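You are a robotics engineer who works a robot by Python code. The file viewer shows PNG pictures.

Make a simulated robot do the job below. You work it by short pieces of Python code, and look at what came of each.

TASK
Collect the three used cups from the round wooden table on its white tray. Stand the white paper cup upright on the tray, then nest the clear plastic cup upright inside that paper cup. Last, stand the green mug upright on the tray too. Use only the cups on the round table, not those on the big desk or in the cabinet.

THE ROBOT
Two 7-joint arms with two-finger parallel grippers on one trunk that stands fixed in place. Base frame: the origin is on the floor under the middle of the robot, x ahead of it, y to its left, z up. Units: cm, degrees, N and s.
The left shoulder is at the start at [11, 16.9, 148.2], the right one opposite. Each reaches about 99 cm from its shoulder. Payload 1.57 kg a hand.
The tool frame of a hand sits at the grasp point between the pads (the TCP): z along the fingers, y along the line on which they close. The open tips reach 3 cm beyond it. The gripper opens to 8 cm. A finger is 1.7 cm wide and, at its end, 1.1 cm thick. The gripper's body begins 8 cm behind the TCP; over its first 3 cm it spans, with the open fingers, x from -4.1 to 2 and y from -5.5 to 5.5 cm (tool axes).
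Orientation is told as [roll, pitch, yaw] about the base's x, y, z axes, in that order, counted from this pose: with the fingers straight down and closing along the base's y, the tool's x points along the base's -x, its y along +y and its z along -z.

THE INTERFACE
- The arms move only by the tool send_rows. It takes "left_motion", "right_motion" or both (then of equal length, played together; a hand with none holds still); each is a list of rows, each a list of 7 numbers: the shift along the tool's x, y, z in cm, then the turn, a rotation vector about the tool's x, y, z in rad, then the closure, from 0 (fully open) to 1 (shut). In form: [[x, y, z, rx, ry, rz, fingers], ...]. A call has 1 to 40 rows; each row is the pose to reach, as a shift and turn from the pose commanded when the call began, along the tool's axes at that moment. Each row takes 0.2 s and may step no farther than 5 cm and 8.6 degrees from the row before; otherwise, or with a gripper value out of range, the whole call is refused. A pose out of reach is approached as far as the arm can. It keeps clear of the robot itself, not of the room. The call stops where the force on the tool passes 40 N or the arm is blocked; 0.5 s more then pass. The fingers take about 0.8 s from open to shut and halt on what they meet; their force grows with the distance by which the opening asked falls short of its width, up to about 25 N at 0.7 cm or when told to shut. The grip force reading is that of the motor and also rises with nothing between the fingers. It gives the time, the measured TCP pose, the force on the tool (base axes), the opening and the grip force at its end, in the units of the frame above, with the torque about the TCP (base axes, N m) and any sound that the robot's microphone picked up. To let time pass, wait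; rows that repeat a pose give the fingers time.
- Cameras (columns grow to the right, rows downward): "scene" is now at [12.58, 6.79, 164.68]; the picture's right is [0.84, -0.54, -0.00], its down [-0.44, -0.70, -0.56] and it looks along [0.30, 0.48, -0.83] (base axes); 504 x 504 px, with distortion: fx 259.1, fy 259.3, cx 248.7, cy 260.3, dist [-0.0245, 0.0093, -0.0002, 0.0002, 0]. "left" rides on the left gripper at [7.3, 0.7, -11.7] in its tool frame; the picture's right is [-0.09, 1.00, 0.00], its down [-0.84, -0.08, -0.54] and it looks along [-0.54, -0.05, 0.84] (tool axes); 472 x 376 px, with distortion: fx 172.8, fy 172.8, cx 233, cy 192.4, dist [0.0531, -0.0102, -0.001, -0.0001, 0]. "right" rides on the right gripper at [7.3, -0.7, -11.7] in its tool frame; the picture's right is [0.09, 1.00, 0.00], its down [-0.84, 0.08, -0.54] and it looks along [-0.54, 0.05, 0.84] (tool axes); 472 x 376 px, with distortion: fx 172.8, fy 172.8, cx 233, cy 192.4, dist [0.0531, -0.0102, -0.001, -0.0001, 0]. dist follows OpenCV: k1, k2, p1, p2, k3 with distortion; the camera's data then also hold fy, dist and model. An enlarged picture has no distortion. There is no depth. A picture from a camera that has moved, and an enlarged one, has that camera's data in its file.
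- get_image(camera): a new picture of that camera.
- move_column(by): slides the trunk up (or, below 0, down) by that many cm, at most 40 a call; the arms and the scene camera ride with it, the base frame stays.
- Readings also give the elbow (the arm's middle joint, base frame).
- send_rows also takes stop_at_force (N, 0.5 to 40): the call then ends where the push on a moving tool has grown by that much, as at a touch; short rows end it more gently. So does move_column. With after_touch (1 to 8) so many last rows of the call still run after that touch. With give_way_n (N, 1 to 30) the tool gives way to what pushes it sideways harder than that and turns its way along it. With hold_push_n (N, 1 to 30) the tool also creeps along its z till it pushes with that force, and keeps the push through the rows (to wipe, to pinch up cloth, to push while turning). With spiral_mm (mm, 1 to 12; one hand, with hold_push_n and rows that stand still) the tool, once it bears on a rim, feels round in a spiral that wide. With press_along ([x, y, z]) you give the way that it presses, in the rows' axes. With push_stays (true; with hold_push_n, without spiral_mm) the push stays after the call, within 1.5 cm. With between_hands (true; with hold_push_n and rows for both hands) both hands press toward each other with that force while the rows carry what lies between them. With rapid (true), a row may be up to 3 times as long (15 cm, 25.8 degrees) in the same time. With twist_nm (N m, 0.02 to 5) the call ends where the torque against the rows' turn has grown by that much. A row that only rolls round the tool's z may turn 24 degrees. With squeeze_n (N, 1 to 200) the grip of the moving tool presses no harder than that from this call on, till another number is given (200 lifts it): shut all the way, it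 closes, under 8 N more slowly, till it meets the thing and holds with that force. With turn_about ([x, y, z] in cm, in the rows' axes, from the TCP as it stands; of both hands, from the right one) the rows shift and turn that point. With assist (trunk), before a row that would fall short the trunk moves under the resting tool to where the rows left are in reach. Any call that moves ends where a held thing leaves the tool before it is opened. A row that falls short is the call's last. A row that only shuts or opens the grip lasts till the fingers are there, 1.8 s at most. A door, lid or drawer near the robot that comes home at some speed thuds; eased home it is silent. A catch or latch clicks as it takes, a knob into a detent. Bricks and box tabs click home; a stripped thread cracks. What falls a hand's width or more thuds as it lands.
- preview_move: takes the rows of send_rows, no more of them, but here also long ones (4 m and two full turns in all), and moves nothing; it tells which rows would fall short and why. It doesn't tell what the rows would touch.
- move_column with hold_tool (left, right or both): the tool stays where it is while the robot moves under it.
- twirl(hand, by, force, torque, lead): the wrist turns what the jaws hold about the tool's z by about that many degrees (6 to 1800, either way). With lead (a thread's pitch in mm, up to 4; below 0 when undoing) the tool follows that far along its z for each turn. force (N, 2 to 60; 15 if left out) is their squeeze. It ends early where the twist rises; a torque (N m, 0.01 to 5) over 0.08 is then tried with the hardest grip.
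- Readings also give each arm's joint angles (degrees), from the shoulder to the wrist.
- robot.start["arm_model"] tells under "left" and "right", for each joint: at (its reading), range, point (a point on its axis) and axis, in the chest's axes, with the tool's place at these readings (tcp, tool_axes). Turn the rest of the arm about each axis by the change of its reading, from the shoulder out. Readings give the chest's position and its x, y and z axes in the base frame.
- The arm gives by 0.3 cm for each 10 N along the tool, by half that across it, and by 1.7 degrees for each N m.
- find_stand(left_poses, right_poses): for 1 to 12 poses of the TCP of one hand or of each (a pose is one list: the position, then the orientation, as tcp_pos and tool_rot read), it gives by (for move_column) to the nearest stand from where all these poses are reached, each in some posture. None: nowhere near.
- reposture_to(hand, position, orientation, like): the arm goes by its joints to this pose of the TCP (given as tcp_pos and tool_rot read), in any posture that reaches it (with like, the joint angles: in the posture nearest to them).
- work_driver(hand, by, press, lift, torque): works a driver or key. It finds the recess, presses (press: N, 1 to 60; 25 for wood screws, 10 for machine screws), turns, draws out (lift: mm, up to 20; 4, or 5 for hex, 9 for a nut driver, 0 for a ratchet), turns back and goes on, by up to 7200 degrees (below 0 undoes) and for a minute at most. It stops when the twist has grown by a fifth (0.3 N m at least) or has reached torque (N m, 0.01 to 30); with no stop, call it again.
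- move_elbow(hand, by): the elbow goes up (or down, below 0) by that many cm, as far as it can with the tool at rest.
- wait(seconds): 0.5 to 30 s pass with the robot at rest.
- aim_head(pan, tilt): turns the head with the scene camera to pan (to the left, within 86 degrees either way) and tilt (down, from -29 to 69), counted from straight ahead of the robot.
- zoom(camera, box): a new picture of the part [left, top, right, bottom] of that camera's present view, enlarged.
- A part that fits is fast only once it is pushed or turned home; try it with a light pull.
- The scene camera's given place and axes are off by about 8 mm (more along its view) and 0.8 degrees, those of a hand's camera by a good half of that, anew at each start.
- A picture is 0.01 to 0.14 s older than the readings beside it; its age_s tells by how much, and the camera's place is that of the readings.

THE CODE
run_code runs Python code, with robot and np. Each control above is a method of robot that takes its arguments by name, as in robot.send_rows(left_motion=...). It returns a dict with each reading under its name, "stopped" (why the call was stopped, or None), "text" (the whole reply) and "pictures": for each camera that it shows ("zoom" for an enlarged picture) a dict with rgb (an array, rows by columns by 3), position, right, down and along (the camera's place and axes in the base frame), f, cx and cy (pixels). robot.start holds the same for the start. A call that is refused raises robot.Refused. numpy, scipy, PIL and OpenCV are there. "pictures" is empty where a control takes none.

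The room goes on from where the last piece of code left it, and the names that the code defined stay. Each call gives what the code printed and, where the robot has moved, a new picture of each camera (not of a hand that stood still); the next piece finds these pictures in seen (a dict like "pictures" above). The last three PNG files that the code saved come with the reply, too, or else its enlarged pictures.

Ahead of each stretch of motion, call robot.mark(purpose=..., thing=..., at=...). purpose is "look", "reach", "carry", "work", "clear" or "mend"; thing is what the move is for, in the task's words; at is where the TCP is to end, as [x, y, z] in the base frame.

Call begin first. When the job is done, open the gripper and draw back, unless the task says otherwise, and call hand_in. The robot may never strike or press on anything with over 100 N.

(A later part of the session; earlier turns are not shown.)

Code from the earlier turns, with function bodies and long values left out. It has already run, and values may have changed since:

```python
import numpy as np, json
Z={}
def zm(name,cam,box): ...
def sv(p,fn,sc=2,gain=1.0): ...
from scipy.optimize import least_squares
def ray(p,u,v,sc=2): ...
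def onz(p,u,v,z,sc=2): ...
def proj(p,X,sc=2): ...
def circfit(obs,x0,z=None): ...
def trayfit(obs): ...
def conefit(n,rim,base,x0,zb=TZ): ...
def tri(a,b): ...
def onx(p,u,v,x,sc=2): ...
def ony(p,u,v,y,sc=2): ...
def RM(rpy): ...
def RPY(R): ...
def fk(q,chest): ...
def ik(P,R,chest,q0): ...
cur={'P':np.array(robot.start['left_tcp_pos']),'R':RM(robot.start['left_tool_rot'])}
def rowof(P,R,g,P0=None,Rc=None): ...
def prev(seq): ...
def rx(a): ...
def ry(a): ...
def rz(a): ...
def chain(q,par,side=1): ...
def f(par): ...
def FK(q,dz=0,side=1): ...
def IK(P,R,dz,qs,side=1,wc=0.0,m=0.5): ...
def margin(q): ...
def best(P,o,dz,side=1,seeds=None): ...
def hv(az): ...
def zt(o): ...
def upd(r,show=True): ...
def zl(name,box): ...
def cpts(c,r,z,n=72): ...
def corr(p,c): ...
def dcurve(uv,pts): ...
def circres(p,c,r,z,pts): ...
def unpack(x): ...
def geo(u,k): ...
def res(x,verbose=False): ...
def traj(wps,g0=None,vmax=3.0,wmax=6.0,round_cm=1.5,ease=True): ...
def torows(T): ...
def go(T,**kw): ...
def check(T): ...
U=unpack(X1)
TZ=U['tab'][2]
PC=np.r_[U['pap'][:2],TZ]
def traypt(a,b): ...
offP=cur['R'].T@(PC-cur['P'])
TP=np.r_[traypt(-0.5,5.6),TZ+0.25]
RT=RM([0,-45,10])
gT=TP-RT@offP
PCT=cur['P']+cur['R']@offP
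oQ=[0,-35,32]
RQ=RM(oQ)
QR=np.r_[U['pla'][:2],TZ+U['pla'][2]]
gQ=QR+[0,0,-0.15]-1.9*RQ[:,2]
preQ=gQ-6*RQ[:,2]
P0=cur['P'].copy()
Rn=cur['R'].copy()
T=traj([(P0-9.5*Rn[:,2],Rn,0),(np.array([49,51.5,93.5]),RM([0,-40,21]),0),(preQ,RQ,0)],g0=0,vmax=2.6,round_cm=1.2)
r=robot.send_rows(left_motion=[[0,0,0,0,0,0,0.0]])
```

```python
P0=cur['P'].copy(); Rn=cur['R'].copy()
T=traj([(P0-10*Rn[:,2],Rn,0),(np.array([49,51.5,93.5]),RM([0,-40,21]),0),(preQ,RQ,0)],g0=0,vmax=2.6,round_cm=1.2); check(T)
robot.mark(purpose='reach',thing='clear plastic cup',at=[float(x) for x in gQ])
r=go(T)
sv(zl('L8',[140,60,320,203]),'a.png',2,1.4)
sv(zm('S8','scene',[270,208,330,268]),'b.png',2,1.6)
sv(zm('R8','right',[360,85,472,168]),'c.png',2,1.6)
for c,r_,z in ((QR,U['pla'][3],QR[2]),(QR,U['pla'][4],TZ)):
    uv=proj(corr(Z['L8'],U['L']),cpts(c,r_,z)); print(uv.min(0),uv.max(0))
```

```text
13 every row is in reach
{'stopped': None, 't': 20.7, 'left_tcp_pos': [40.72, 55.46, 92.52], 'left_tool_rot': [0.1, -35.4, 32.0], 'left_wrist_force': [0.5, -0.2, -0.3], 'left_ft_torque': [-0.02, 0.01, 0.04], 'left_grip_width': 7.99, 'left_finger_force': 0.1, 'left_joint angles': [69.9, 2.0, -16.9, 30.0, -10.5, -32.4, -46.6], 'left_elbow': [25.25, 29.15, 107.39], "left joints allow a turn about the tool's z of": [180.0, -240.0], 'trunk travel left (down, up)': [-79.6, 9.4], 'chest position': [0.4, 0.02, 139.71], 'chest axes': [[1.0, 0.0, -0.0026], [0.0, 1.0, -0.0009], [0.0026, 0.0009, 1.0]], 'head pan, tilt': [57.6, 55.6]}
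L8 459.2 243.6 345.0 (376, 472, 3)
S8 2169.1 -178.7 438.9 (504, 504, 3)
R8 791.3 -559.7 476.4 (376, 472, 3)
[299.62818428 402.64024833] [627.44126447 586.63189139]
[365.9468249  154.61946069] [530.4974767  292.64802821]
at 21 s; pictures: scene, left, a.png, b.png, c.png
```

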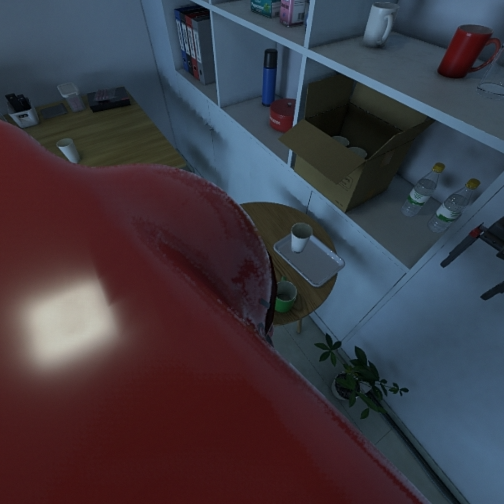

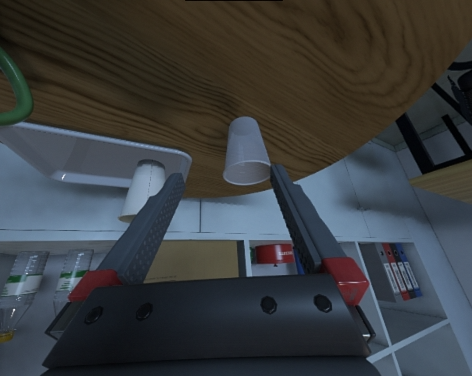

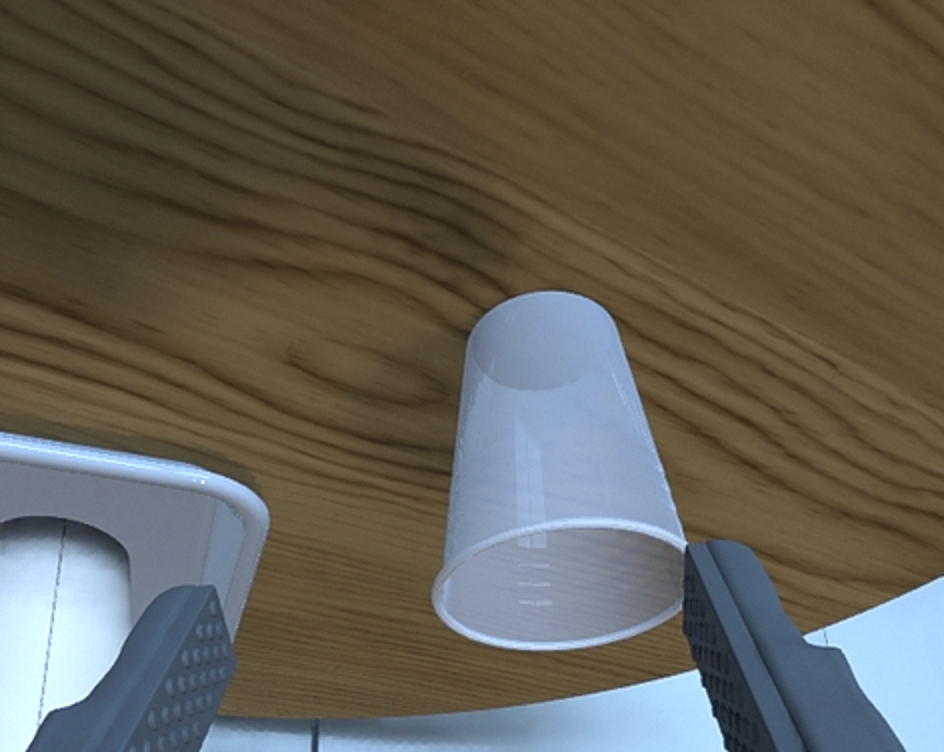

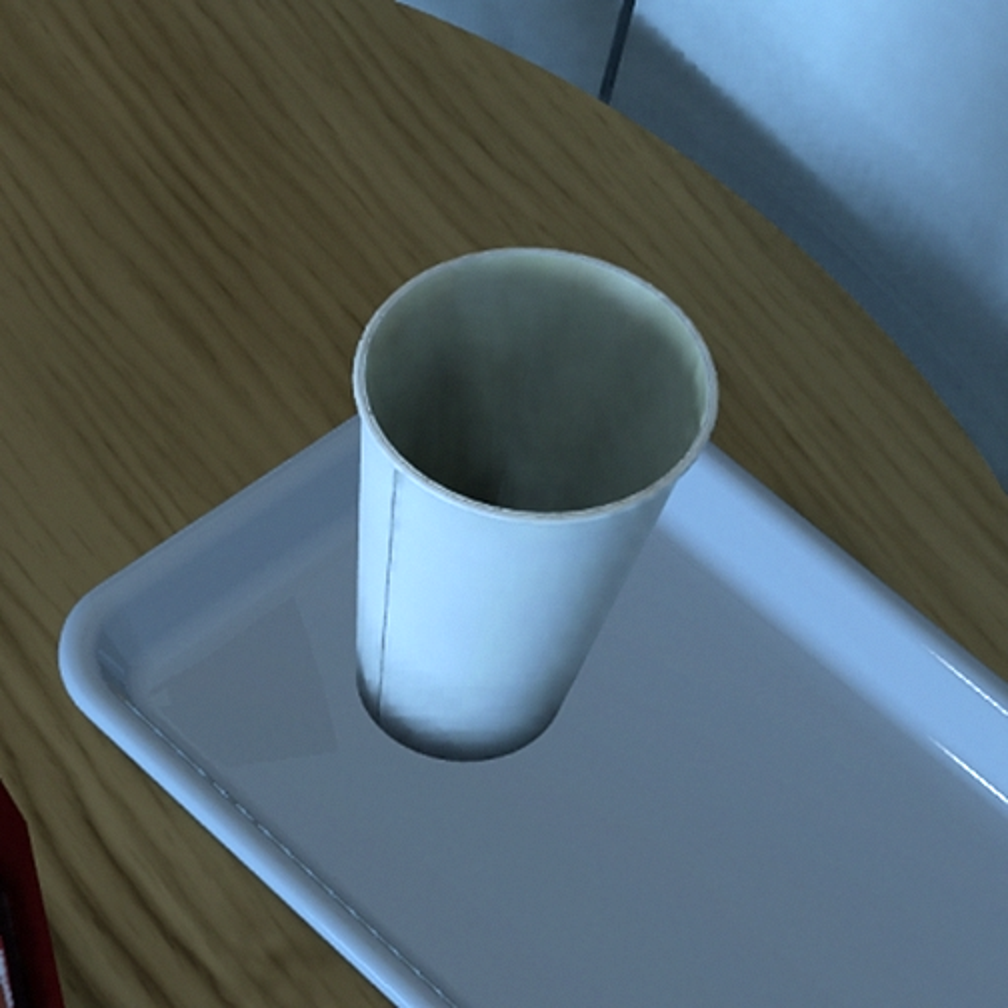

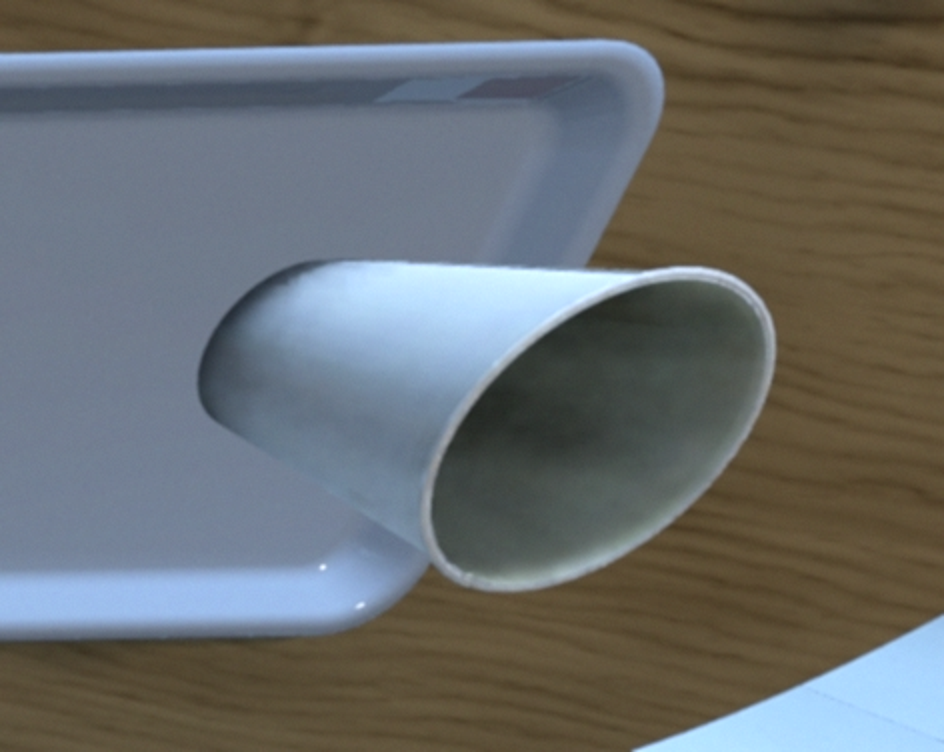

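```python
C8=corr(Z['L8'],U['L'])
q8rim=[(432,598),(445,566),(490,537),(550,520),(600,517),(650,526),(680,543),(680,612),(630,636),(570,650),(510,650),(460,634)]
q8base=[(467,348),(482,316),(515,296),(550,290),(590,299),(614,322),(490,378),(530,389),(570,386)]
def f(x): return np.r_[circres(C8,x[:2],x[3],TZ+x[2],q8rim),circres(C8,x[:2],x[4],TZ+.05,q8base)]
s=least_squares(f,[48,61,8.3,3.57,2.08]); print(np.round(s.x,2),np.sqrt(np.mean(s.fun**2)))
print('table check',circres(C8,U['tab'][:2],U['tab'][3],TZ,[(220,716),(330,719),(500,708),(690,677),(810,632),(940,577)]))
for n in ('Rall','R5'):
    uv=proj(corr(Z[n],U['R']),cpts(U['pla'][:2],2.08,TZ)); print(n,'old base leftmost',uv[np.argmin(uv[:,0])])
    uv=proj(corr(Z[n],U['R']),cpts(s.x[:2],2.08,TZ)); print(n,'new base leftmost',uv[np.argmin(uv[:,0])])
sv(zm('R9','right',[372,0,472,80]),'a.png',2,1.6)
sv(zl('L9',[0,0,300,239]),'b.png',2,1.5)
```

```text
[46.98 62.19  8.37  3.59  2.12] 1.990434933087644
table check [-0.10738386 -0.44124439 -0.68580435  5.1873319  -1.19176592 -0.43690929]
Rall old base leftmost [922.21035953  80.45444977]
Rall new base leftmost [939.59344845 110.68547998]
R5 old base leftmost [877.06664937  62.13840314]
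R5 new base leftmost [924.30056508 143.95251035]
R9 857.1 -644.4 897.1 (376, 472, 3)
L9 284.2 362.1 300.2 (376, 472, 3)
at 21 s; pictures: a.png, b.png
```

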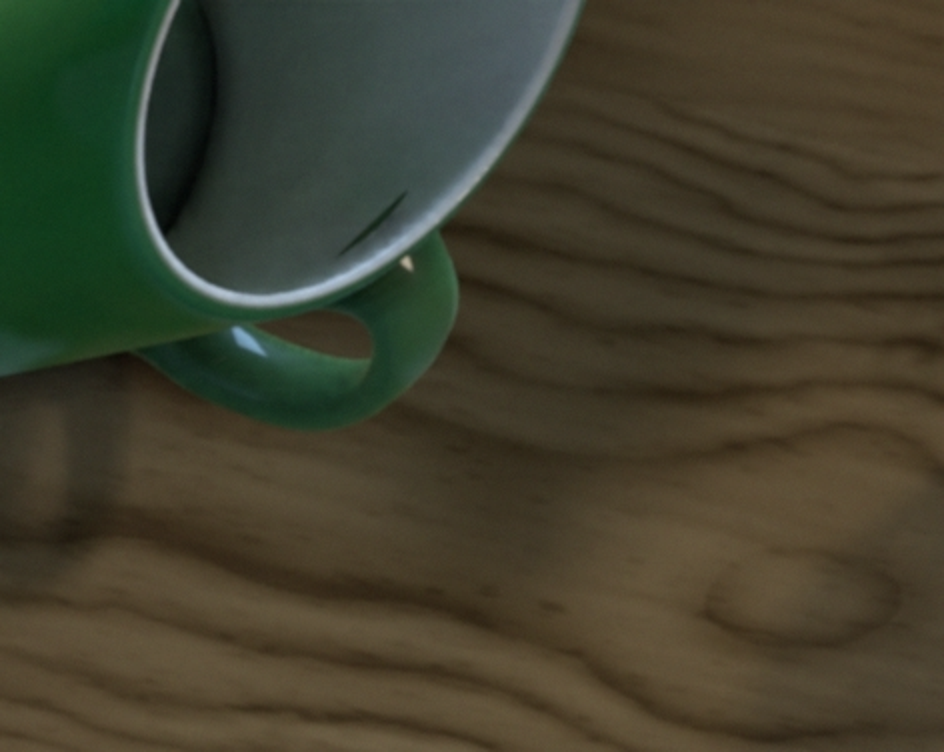

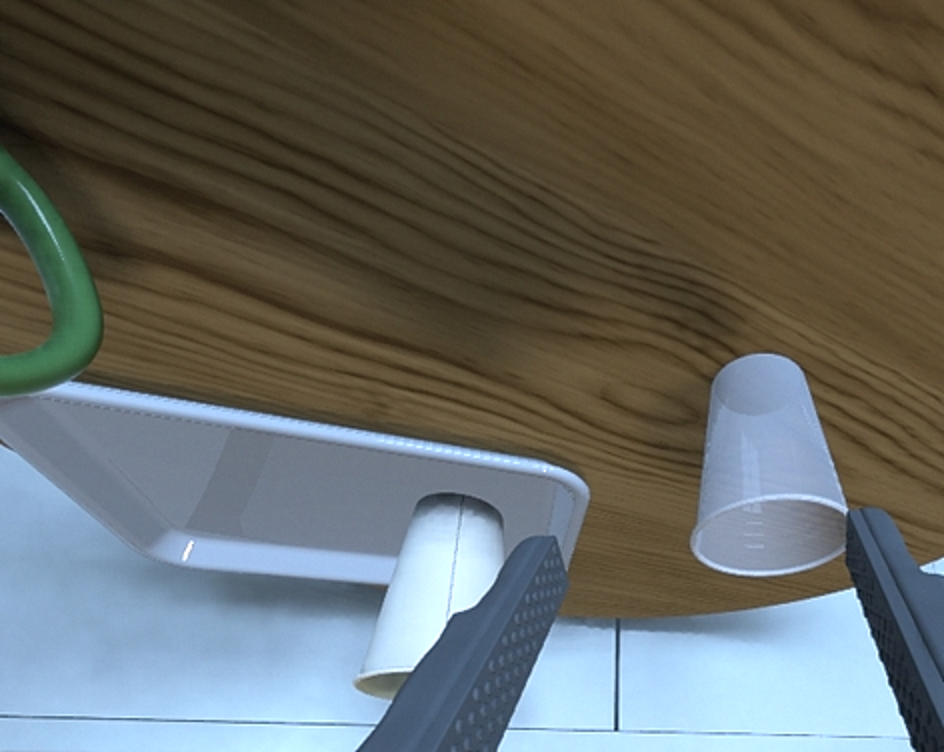

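```python
QR=np.r_[s.x[:2],TZ+s.x[2]]; rq=s.x[3]
oQ=[0,-35,34]; RQ=RM(oQ); gQ=QR+[0,0,-0.15]-1.85*RQ[:,2]
T=traj([(gQ-4.5*RQ[:,2],RQ,0),(gQ,RQ,0)],vmax=1.5,round_cm=0.6); check(T)
for P,R,g in T: print(np.round(P,1),np.round(R.T@(QR-P),2))
robot.mark(purpose='reach',thing='clear plastic cup',at=[float(x) for x in gQ])
r=go(T); print('rim centre in tool',cur['R'].T@(QR-cur['P']))
sv(zl('L10',[140,80,320,223]),'a.png',2,1.4)
for c,r_,z in ((QR,rq,QR[2]),(QR,2.12,TZ)):
    uv=proj(corr(Z['L10'],U['L']),cpts(c,r_,z)); print(uv.min(0),uv.max(0))
```

```text
9 every row is in reach
[41.  55.9 92.4] [-3.35  2.15  9.84]
[41.6 56.8 92.2] [-2.68  1.68  9.09]
[42.4 58.  91.9] [-1.78  1.07  8.08]
[43.3 59.1 91.6] [-0.87  0.48  7.08]
[44.1 60.2 91.1] [-0.18  0.05  5.96]
[44.8 60.7 90. ] [-0.09  0.    4.53]
[45.5 61.2 88.8] [-0.09  0.    3.05]
[45.9 61.5 88. ] [-0.09  0.    2.1 ]
[46.1 61.6 87.7] [-0.09  0.    1.73]
{'stopped': None, 't': 22.9, 'left_tcp_pos': [46.0, 61.55, 87.59], 'left_tool_rot': [-0.2, -34.7, 34.2], 'left_wrist_force': [0.4, -0.1, -0.3], 'left_ft_torque': [0.01, -0.01, -0.04], 'left_grip_width': 7.99, 'left_finger_force': 0.0, 'left_joint angles': [77.4, 6.8, -16.3, 20.4, -9.5, -25.3, -38.9], 'left_elbow': [27.02, 35.37, 107.4], "left joints allow a turn about the tool's z of": [160.0, -220.0], 'trunk travel left (down, up)': [-79.6, 9.4], 'chest position': [0.42, 0.06, 139.71], 'chest axes': [[1.0, 0.0, -0.0027], [0.0, 1.0, -0.0012], [0.0027, 0.0012, 1.0]], 'head pan, tilt': [57.6, 55.6]}
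rim centre in tool [-0.25336349 -0.0143249   1.69872442]
L10 459.6 243.6 293.8 (376, 472, 3)
[235.49110937 429.00959115] [677.92037061 621.13952305]
[335.3853458   72.08196825] [548.17970454 244.02915895]
at 23 s; pictures: scene, left, a.png
```

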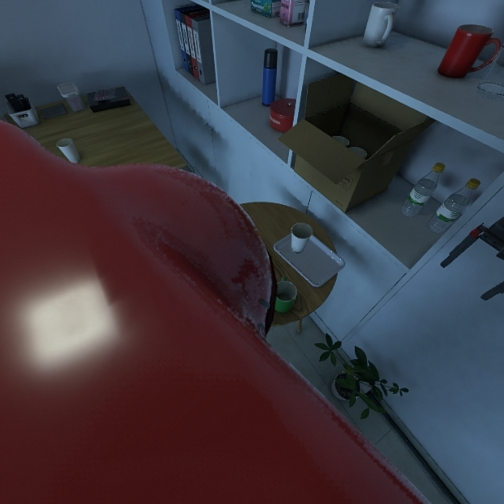

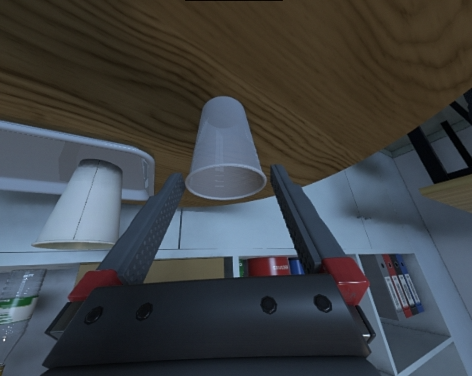

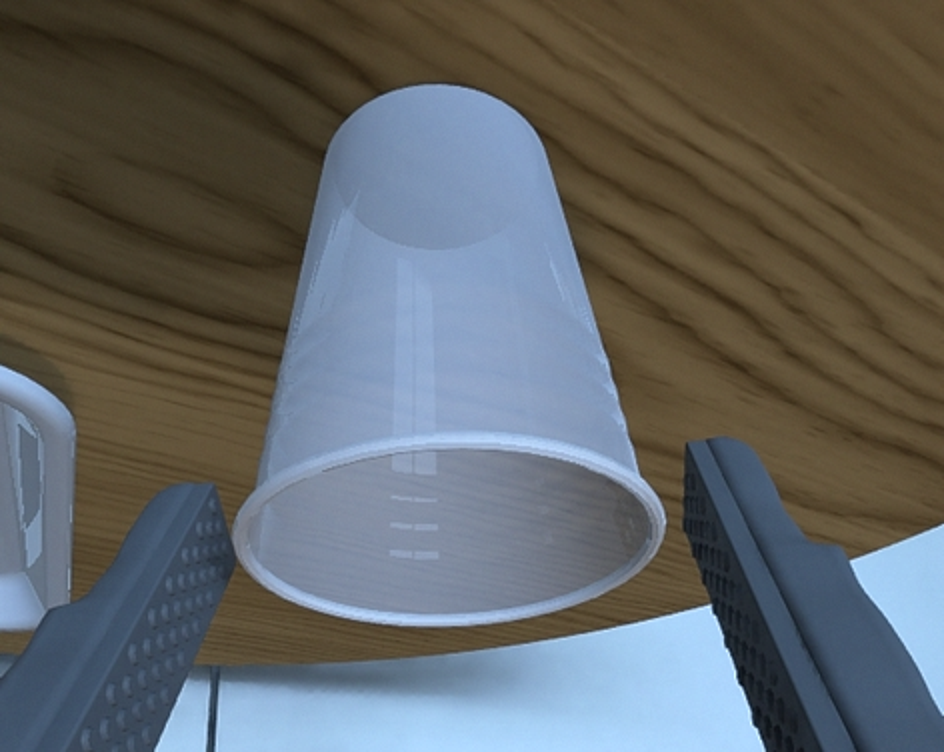

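```python
C10=corr(Z['L10'],U['L'])
q10rim=[(233,535),(248,498),(300,463),(380,438),(460,430),(540,437),(610,460),(655,492),(667,520),(650,560),(590,600),(510,622),(430,628),(350,618),(280,592),(243,564)]
q10base=[(327,160),(342,124),(385,93),(435,84),(490,94),(528,122),(545,152),(370,228),(405,245),(440,249),(480,240)]
def f(x): return np.r_[circres(C8,x[:2],x[3],x[2],q8rim),circres(C8,x[:2],x[4],x[5],q8base),circres(C10,x[:2],x[3],x[2],q10rim),circres(C10,x[:2],x[4],x[5],q10base)]
s2=least_squares(f,[47,62.2,86.3,3.57,2.08,78]); print(np.round(s2.x,2),np.sqrt(np.mean(s2.fun**2)))
QR=s2.x[:3].copy(); print('rim centre in tool',cur['R'].T@(QR-cur['P']))
def f(x): return np.r_[circres(C10,x[:2],3.58,x[2],q10rim),circres(C10,x[:2],2.11,x[2]-8.3,q10base)]
s3=least_squares(f,[47,62.2,86.3]); print(np.round(s3.x,2),cur['R'].T@(s3.x-cur['P']))
# paper cup on the tray
sv(zl('L11',[15,140,155,252]),'a.png',2,1.3)
CS=corr(Z['S8'],U['S']); CR=corr(Z['R8'],U['R']); C7=corr(Z['L7'],U['L'])
sr=[(353,380),(370,325),(430,268),(520,246),(610,263),(690,320),(718,395),(695,460),(630,508),(540,523),(450,503),(380,448)]
rr=[(421,515),(435,440),(490,365),(570,305),(660,268),(720,268),(765,305),(776,350),(755,420),(690,505),(600,567),(510,591),(450,578)]
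lb=[(325,215),(345,187),(380,169),(415,165),(455,171),(490,190),(507,215)]
for nm,ff in (('S',lambda x:circres(CS,x[:2],4.27,89.35,sr)),('R',lambda x:circres(CR,x[:2],4.27,89.35,rr)),('L7',lambda x:circres(C7,x[:2],2.63,78.22,lb))):
    print(nm,np.round(least_squares(ff,[64.4,50.6]).x,2))
print(PCT)
```

```text
[47.03 62.12 86.37  3.56  2.1  78.1 ] 2.9613874315361945
rim centre in tool [-0.2719665  -0.10535242  1.67077416]
[47.13 62.15 86.34] [-0.3301764  -0.13365372  1.75029717]
L11 589.3 719.2 175.9 (376, 472, 3)
S [64.64 50.86]
R [64.5  50.81]
L7 [64.57 50.53]
[64.37377319 50.78872232 78.20378446]
at 23 s; pictures: a.png
```

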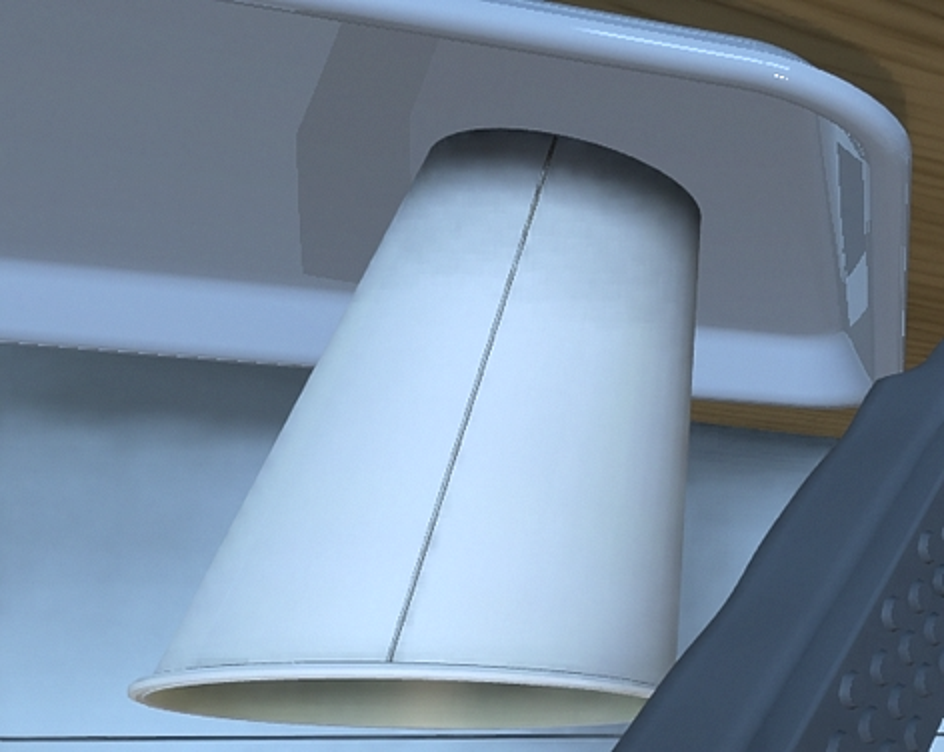

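```python
d=[-0.15,-0.12,-0.05]
r=robot.send_rows(left_motion=[d+[0,0,0,0.0],d+[0,0,0,1.0],d+[0,0,0,1.0]],squeeze_n=1.8); cur['g']=1.0; upd(r)
print('rim centre in tool',cur['R'].T@(QR-cur['P']))
sv(zl('L12',[140,80,320,223]),'a.png',2,1.4)
```

```text
{'stopped': None, 't': 24.6, 'left_tcp_pos': [46.16, 61.57, 87.72], 'left_tool_rot': [0.0, -34.9, 34.0], 'left_wrist_force': [1.1, 0.6, 1.9], 'left_mean force': [0.52, -0.1, 1.35], 'left_ft_torque': [-0.02, -0.01, -0.02], 'left_grip_width': 6.58, 'left_finger_force': 1.9, 'left_joint angles': [77.2, 6.8, -16.3, 20.4, -9.5, -25.2, -38.8], 'left_elbow': [26.84, 35.19, 107.22], "left joints allow a turn about the tool's z of": [160.0, -220.0], 'trunk travel left (down, up)': [-79.6, 9.4], 'chest position': [0.41, 0.02, 139.72], 'chest axes': [[1.0, 0.0, -0.0026], [0.0, 1.0, -0.001], [0.0026, 0.001, 1.0]], 'head pan, tilt': [57.6, 55.6]}
rim centre in tool [-0.07410521 -0.03419325  1.69588143]
L12 459.6 243.6 293.8 (376, 472, 3)
at 25 s; pictures: scene, left, a.png
```

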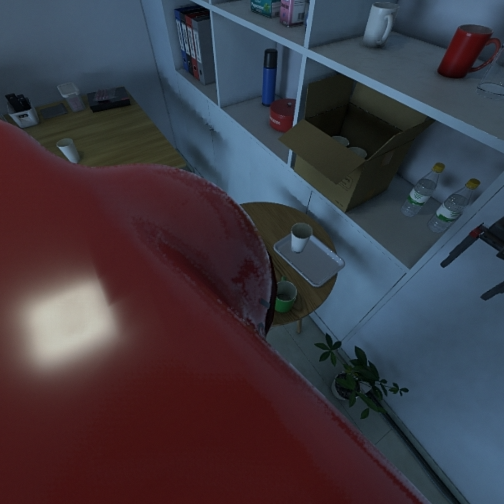

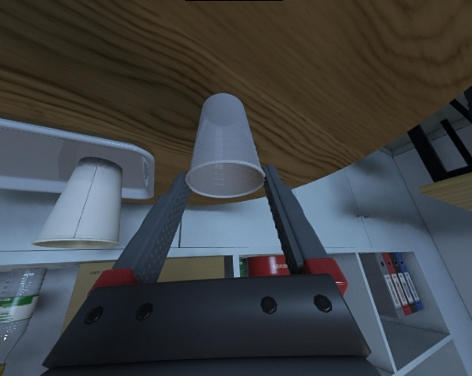

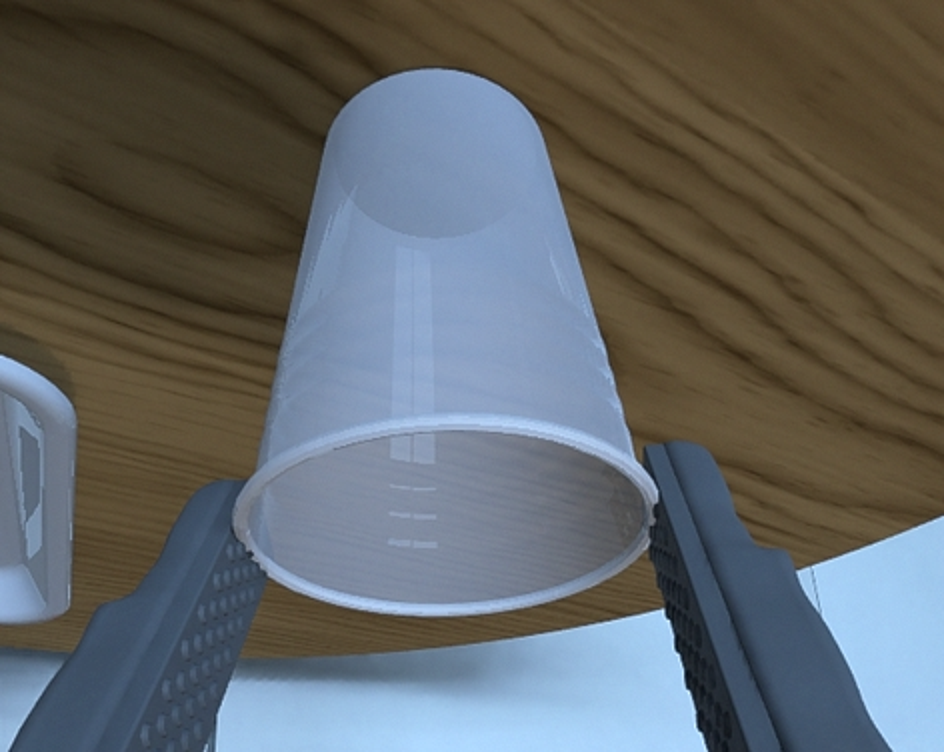

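```python
offQ=cur['R'].T@(QR-cur['P']); offQ[1]=0
PCT=np.array([64.55,50.65,78.22]); ZR=PCT[2]+11.15
RN=RM([0,-35,22]); hov=np.r_[PCT[:2],ZR+8.3+0.8]-RN@offQ
gN=np.r_[PCT[:2],ZR+0.3+1.55]-RN@offQ
P0=cur['P'].copy()
T=traj([(P0+[1,-0.5,6.5],RM([0,-35,33]),1),(np.array([53,57,101.5]),RM([0,-35,29]),1),(hov+[-1.2,0.8,2.4],RM([0,-35,22.5]),1),(hov,RN,1)],vmax=2.4,round_cm=1.5); check(T)
for P,R,g in T: print(np.round(P,1),'base',np.round(P+R@offQ-[0,0,8.3],1))
robot.mark(purpose='carry',thing='clear plastic cup',at=[float(x) for x in gN])
r=go(T)
sv(zl('L13',[110,0,350,223]),'a.png',2,1.4)
sv(zm('S13','scene',[265,190,335,260]),'b.png',2,1.6)
sv(zm('R13','right',[360,85,472,185]),'c.png',2,1.6)
```

```text
15 every row is in reach
[46.3 61.5 88.5] base [47.1 62.1 78.9]
[46.6 61.4 90.3] base [47.4 61.9 80.6]
[47.  61.2 92.6] base [47.8 61.7 82.9]
[47.7 60.7 94.7] base [48.6 61.2 85. ]
[48.9 59.8 96.4] base [49.8 60.4 86.8]
[50.3 58.9 98.1] base [51.2 59.4 88.5]
[51.7 57.9 99.8] base [52.5 58.5 90.1]
[ 53.2  56.9 101.1] base [54.1 57.4 91.5]
[ 55.   55.7 101.6] base [55.9 56.2 92. ]
[ 57.   54.5 101.8] base [57.9 54.9 92.2]
[ 59.   53.2 102. ] base [59.9 53.7 92.3]
[ 60.9  52.  102. ] base [61.9 52.4 92.4]
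[ 62.5  50.9 101.3] base [63.5 51.3 91.7]
[ 63.3  50.4 100.3] base [64.3 50.8 90.6]
[63.6 50.3 99.8] base [64.5 50.6 90.2]
{'stopped': None, 't': 28.0, 'left_tcp_pos': [63.69, 50.42, 99.88], 'left_tool_rot': [0.0, -34.5, 22.0], 'left_wrist_force': [0.5, 0.7, -0.2], 'left_ft_torque': [0.01, 0.04, 0.01], 'left_grip_width': 6.55, 'left_finger_force': 1.5, 'left_joint angles': [58.5, 11.5, -22.8, 20.2, -25.8, -29.0, -25.4], 'left_elbow': [37.47, 30.88, 115.33], "left joints allow a turn about the tool's z of": [160.0, -190.0], 'trunk travel left (down, up)': [-79.6, 9.4], 'chest position': [0.35, 0.17, 139.73], 'chest axes': [[1.0, 0.0, -0.0031], [0.0, 1.0, -0.001], [0.0031, 0.001, 1.0]], 'head pan, tilt': [57.6, 55.6]}
L13 304.6 240.8 322.4 (376, 472, 3)
S13 1855.9 -116.8 505.7 (504, 504, 3)
R13 673.4 -422.1 402.2 (376, 472, 3)
at 28 s; pictures: scene, left, a.png, b.png, c.png
```

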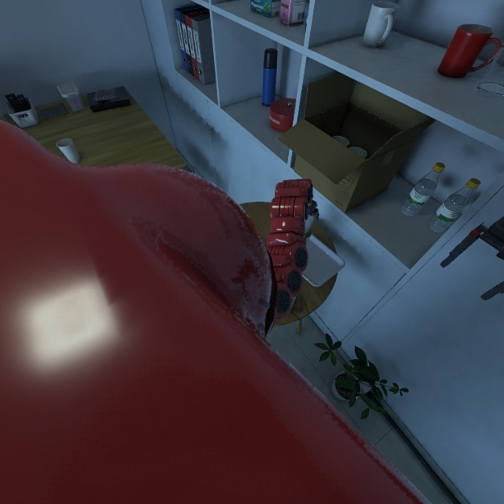

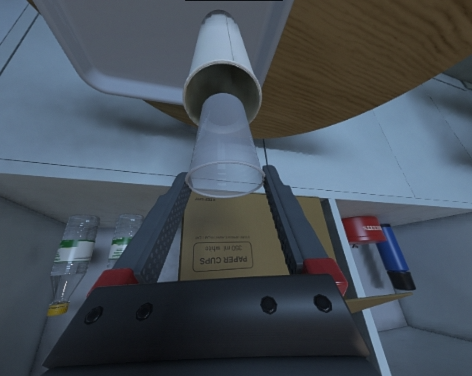

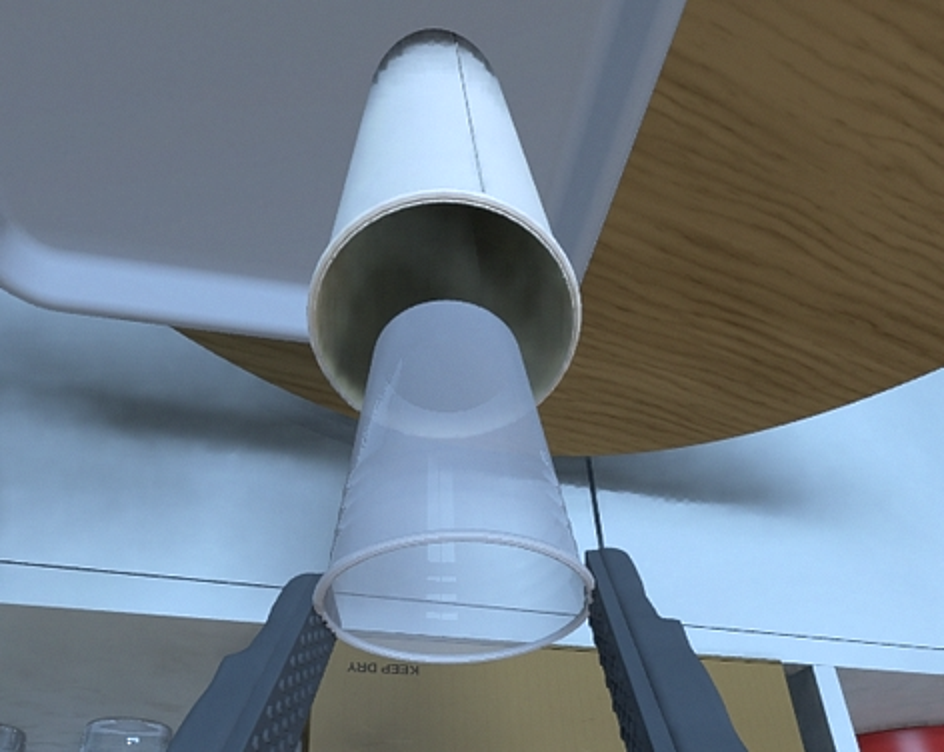

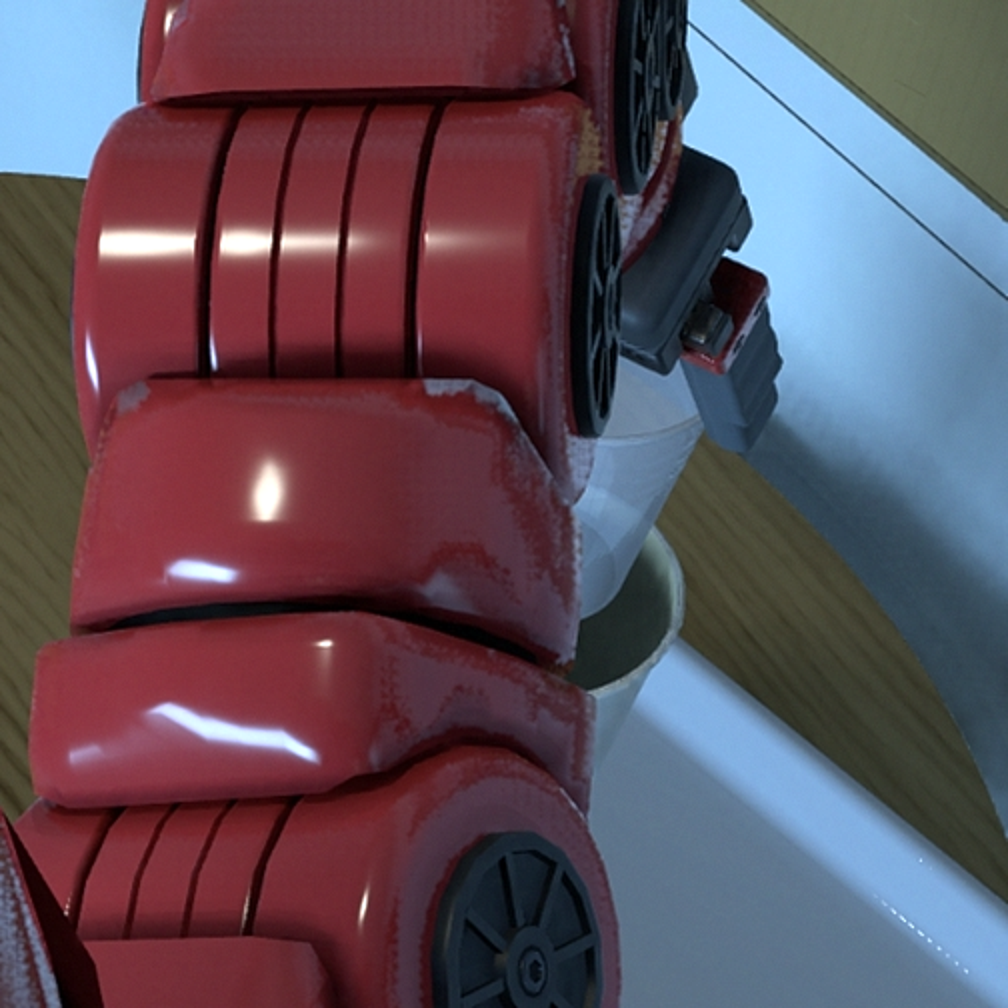

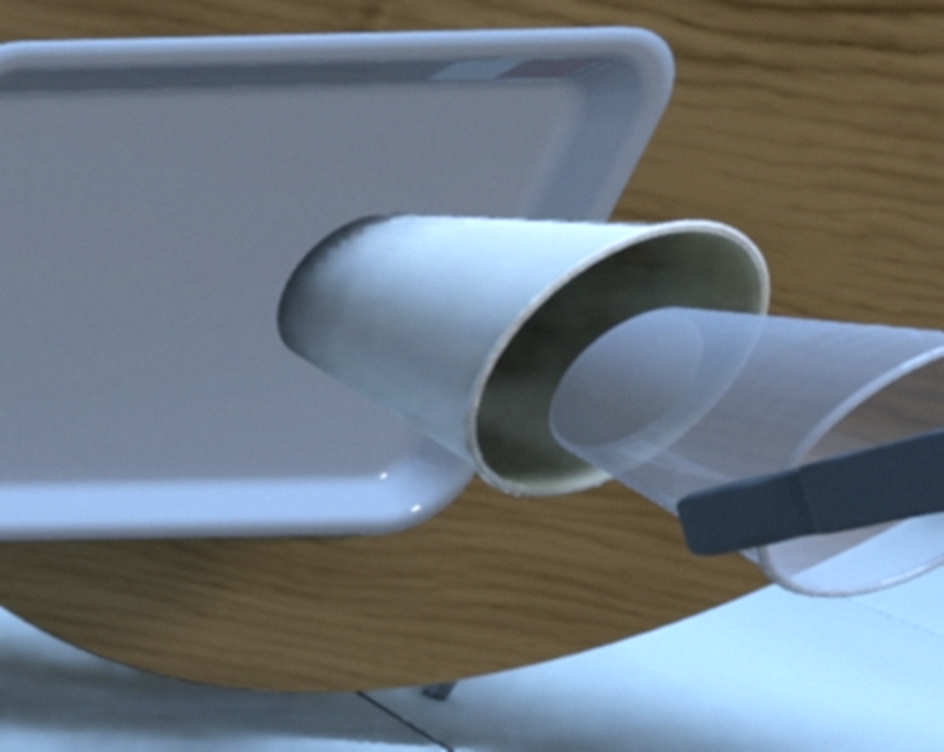

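```python
C13=corr(Z['L13'],U['L'])
pr=[(307,315),(318,265),(355,218),(410,193),(450,189),(500,200),(550,236),(576,280),(582,315),(570,365),(540,403),(335,388),(314,352),(440,438)]
pb_=[(374,78),(390,47),(415,31),(440,28),(470,40),(493,70)]
def f(x): return np.r_[circres(C13,x[:2],4.27,x[2],pr),circres(C13,x[:2],2.63,x[2]-11.13,pb_)]
sp=least_squares(f,[64.5,50.6,89.3]); print('paper rim',np.round(sp.x,2),np.sqrt(np.mean(sp.fun**2)))
qb_=[(373,357),(385,325),(415,304),(445,299),(480,307),(508,328),(520,355),(410,404),(450,412),(490,400)]
sq=least_squares(lambda x:circres(C13,x[:2],2.1,x[2],qb_),[64.5,50.6,90.2]); print('plastic base',np.round(sq.x,2),'plastic rim',cur['P']+cur['R']@offQ)
ZR=max(sp.x[2],89.3)
RN=RM([0,-35,22]); gN=np.r_[sp.x[:2],0]-RN@offQ; gN[2]=ZR+0.25-(RN@[0.82,0,3.0])[2]; print(gN)
assert np.linalg.norm(gN[:2]-cur['P'][:2])<0.8 and np.linalg.norm(sq.x[:2]-sp.x[:2])<1.0
T=traj([(gN,RN,1)],vmax=1.2); check(T)
r=go(T)
print('lowest tip corner',cur['P']+cur['R']@[0.82,0,3.0])
sv(zl('L14',[110,40,350,231]),'a.png',2,1.4)
sv(zm('R14','right',[390,100,472,166]),'c.png',2,1.6)
```

```text
paper rim [64.74 50.61 88.91] 2.907830676430924
plastic base [64.54 50.51 90.18] plastic rim [64.63723871 50.80270928 98.52435335]
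[63.77843012 50.22559143 92.47778881]
9 every row is in reach
{'stopped': None, 't': 30.2, 'left_tcp_pos': [63.72, 50.19, 92.49], 'left_tool_rot': [-0.2, -35.2, 21.8], 'left_wrist_force': [-0.6, 0.0, -0.1], 'left_ft_torque': [0.01, 0.0, 0.01], 'left_grip_width': 6.55, 'left_finger_force': 1.4, 'left_joint angles': [61.3, 10.4, -20.8, 17.0, -21.1, -23.9, -25.2], 'left_elbow': [36.23, 31.25, 111.49], "left joints allow a turn about the tool's z of": [160.0, -190.0], 'trunk travel left (down, up)': [-79.6, 9.4], 'chest position': [0.34, 0.17, 139.73], 'chest axes': [[1.0, 0.0, -0.0031], [0.0, 1.0, -0.001], [0.0031, 0.001, 1.0]], 'head pan, tilt': [57.6, 55.6]}
lowest tip corner [64.70736676 50.57364    89.56590574]
L14 347.9 241.6 297.4 (376, 472, 3)
R14 1019.6 -872.3 521.2 (376, 472, 3)
at 30 s; pictures: scene, left, a.png, c.png
```

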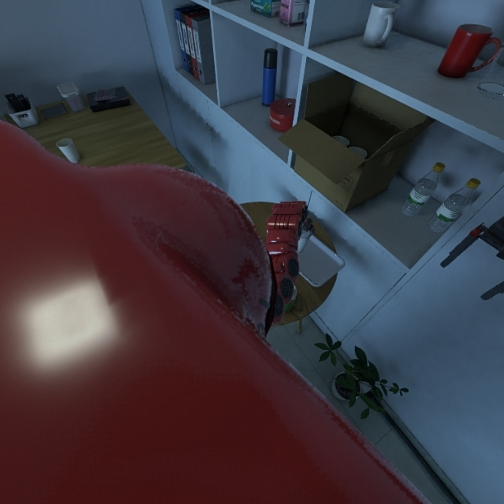

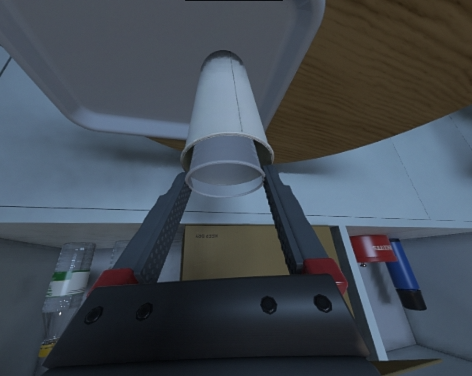

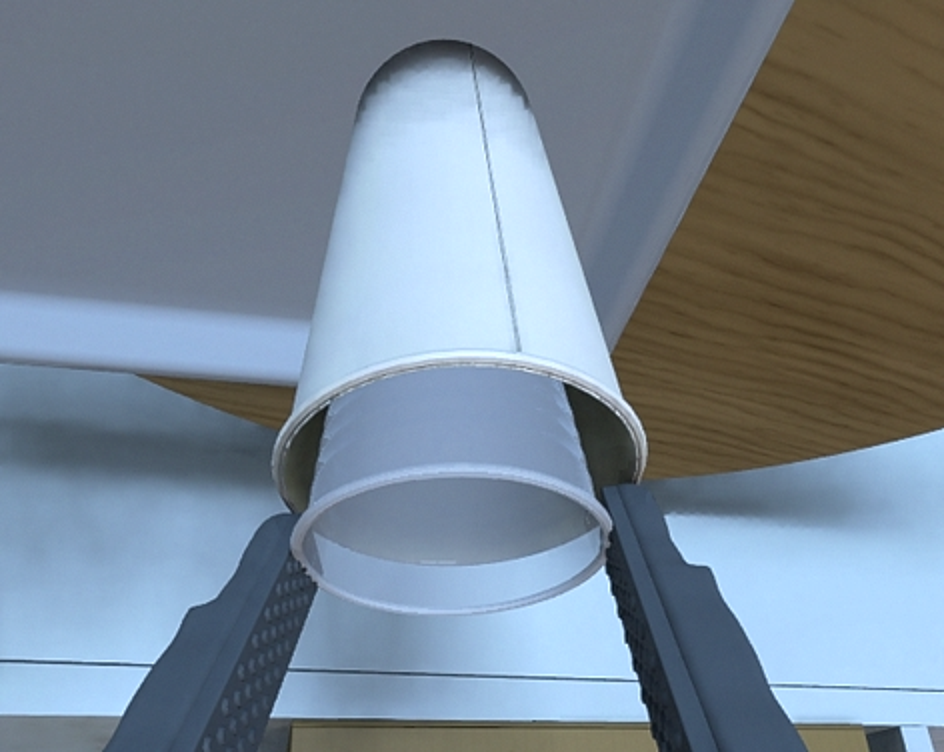

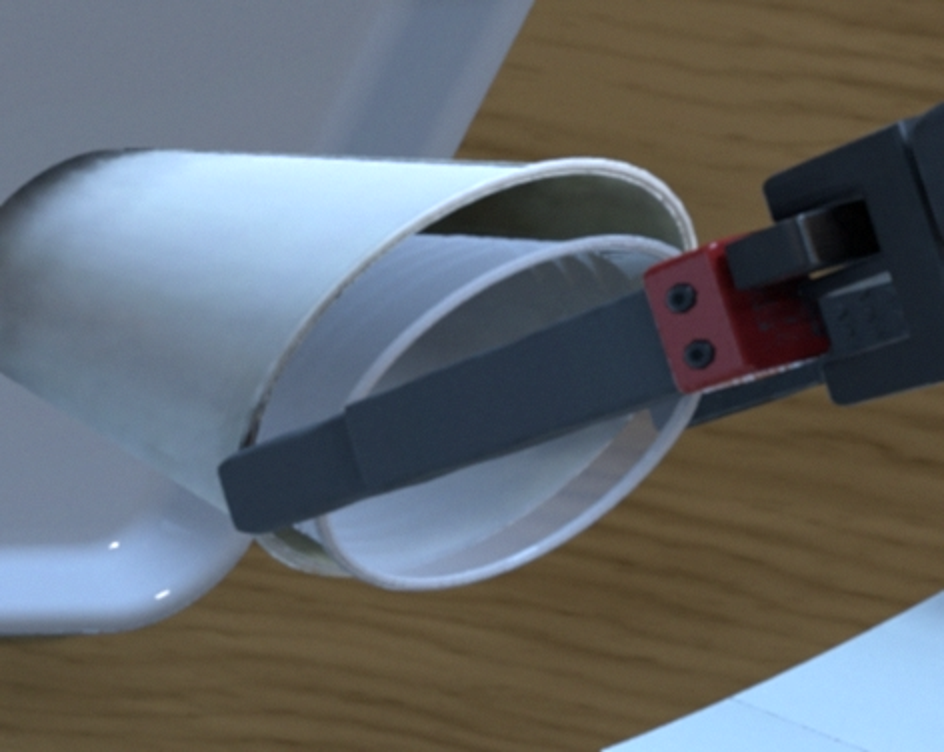

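```python
robot.mark(purpose='clear',thing='clear plastic cup',at=[float(x) for x in cur['P']])
r=robot.send_rows(left_motion=[[0,0,0,0,0,0,0.09],[0,0,0,0,0,0,0.0]]); cur['g']=0; upd(r); print(r['text'][-300:])
sv(zl('L15',[110,40,350,231]),'a.png',2,1.4)
sv(zm('R15','right',[380,92,472,166]),'c.png',2,1.6)
```

```text
{'stopped': None, 't': 30.9, 'left_tcp_pos': [63.86, 50.2, 92.43], 'left_tool_rot': [-0.1, -35.1, 22.2], 'left_wrist_force': [0.1, 0.1, 0.9], 'left_mean force': [0.16, 0.14, 0.01], 'left_ft_torque': [0.03, 0.02, -0.01], 'left_grip_width': 8.0, 'left_finger_force': 0.0, 'left_joint angles': [61.1, 10.5, -20.8, 16.9, -21.4, -23.9, -24.3], 'left_elbow': [36.09, 31.04, 111.52], "left joints allow a turn about the tool's z of": [160.0, -190.0], 'trunk travel left (down, up)': [-79.6, 9.4], 'chest position': [0.33, 0.17, 139.73], 'chest axes': [[1.0, 0.0, -0.003], [0.0, 1.0, -0.001], [0.003, 0.001, 1.0]], 'head pan, tilt': [57.6, 55.6]}
7.1, -37.2, 36.6]
right_elbow: [48.03, -6.48, 144.95]
left joints allow a turn about the tool's z of: [160.0, -190.0]
trunk travel left (down, up): [-79.6, 9.4]
chest position: [0.33, 0.17, 139.73]
chest axes: [[1.0, 0.0, -0.003], [0.0, 1.0, -0.001], [0.003, 0.001, 1.0]]
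head pan, tilt: [57.6, 55.6]
L15 347.9 241.6 297.4 (376, 472, 3)
R15 909.1 -727.6 505.5 (376, 472, 3)
at 31 s; pictures: scene, left, a.png, c.png
```

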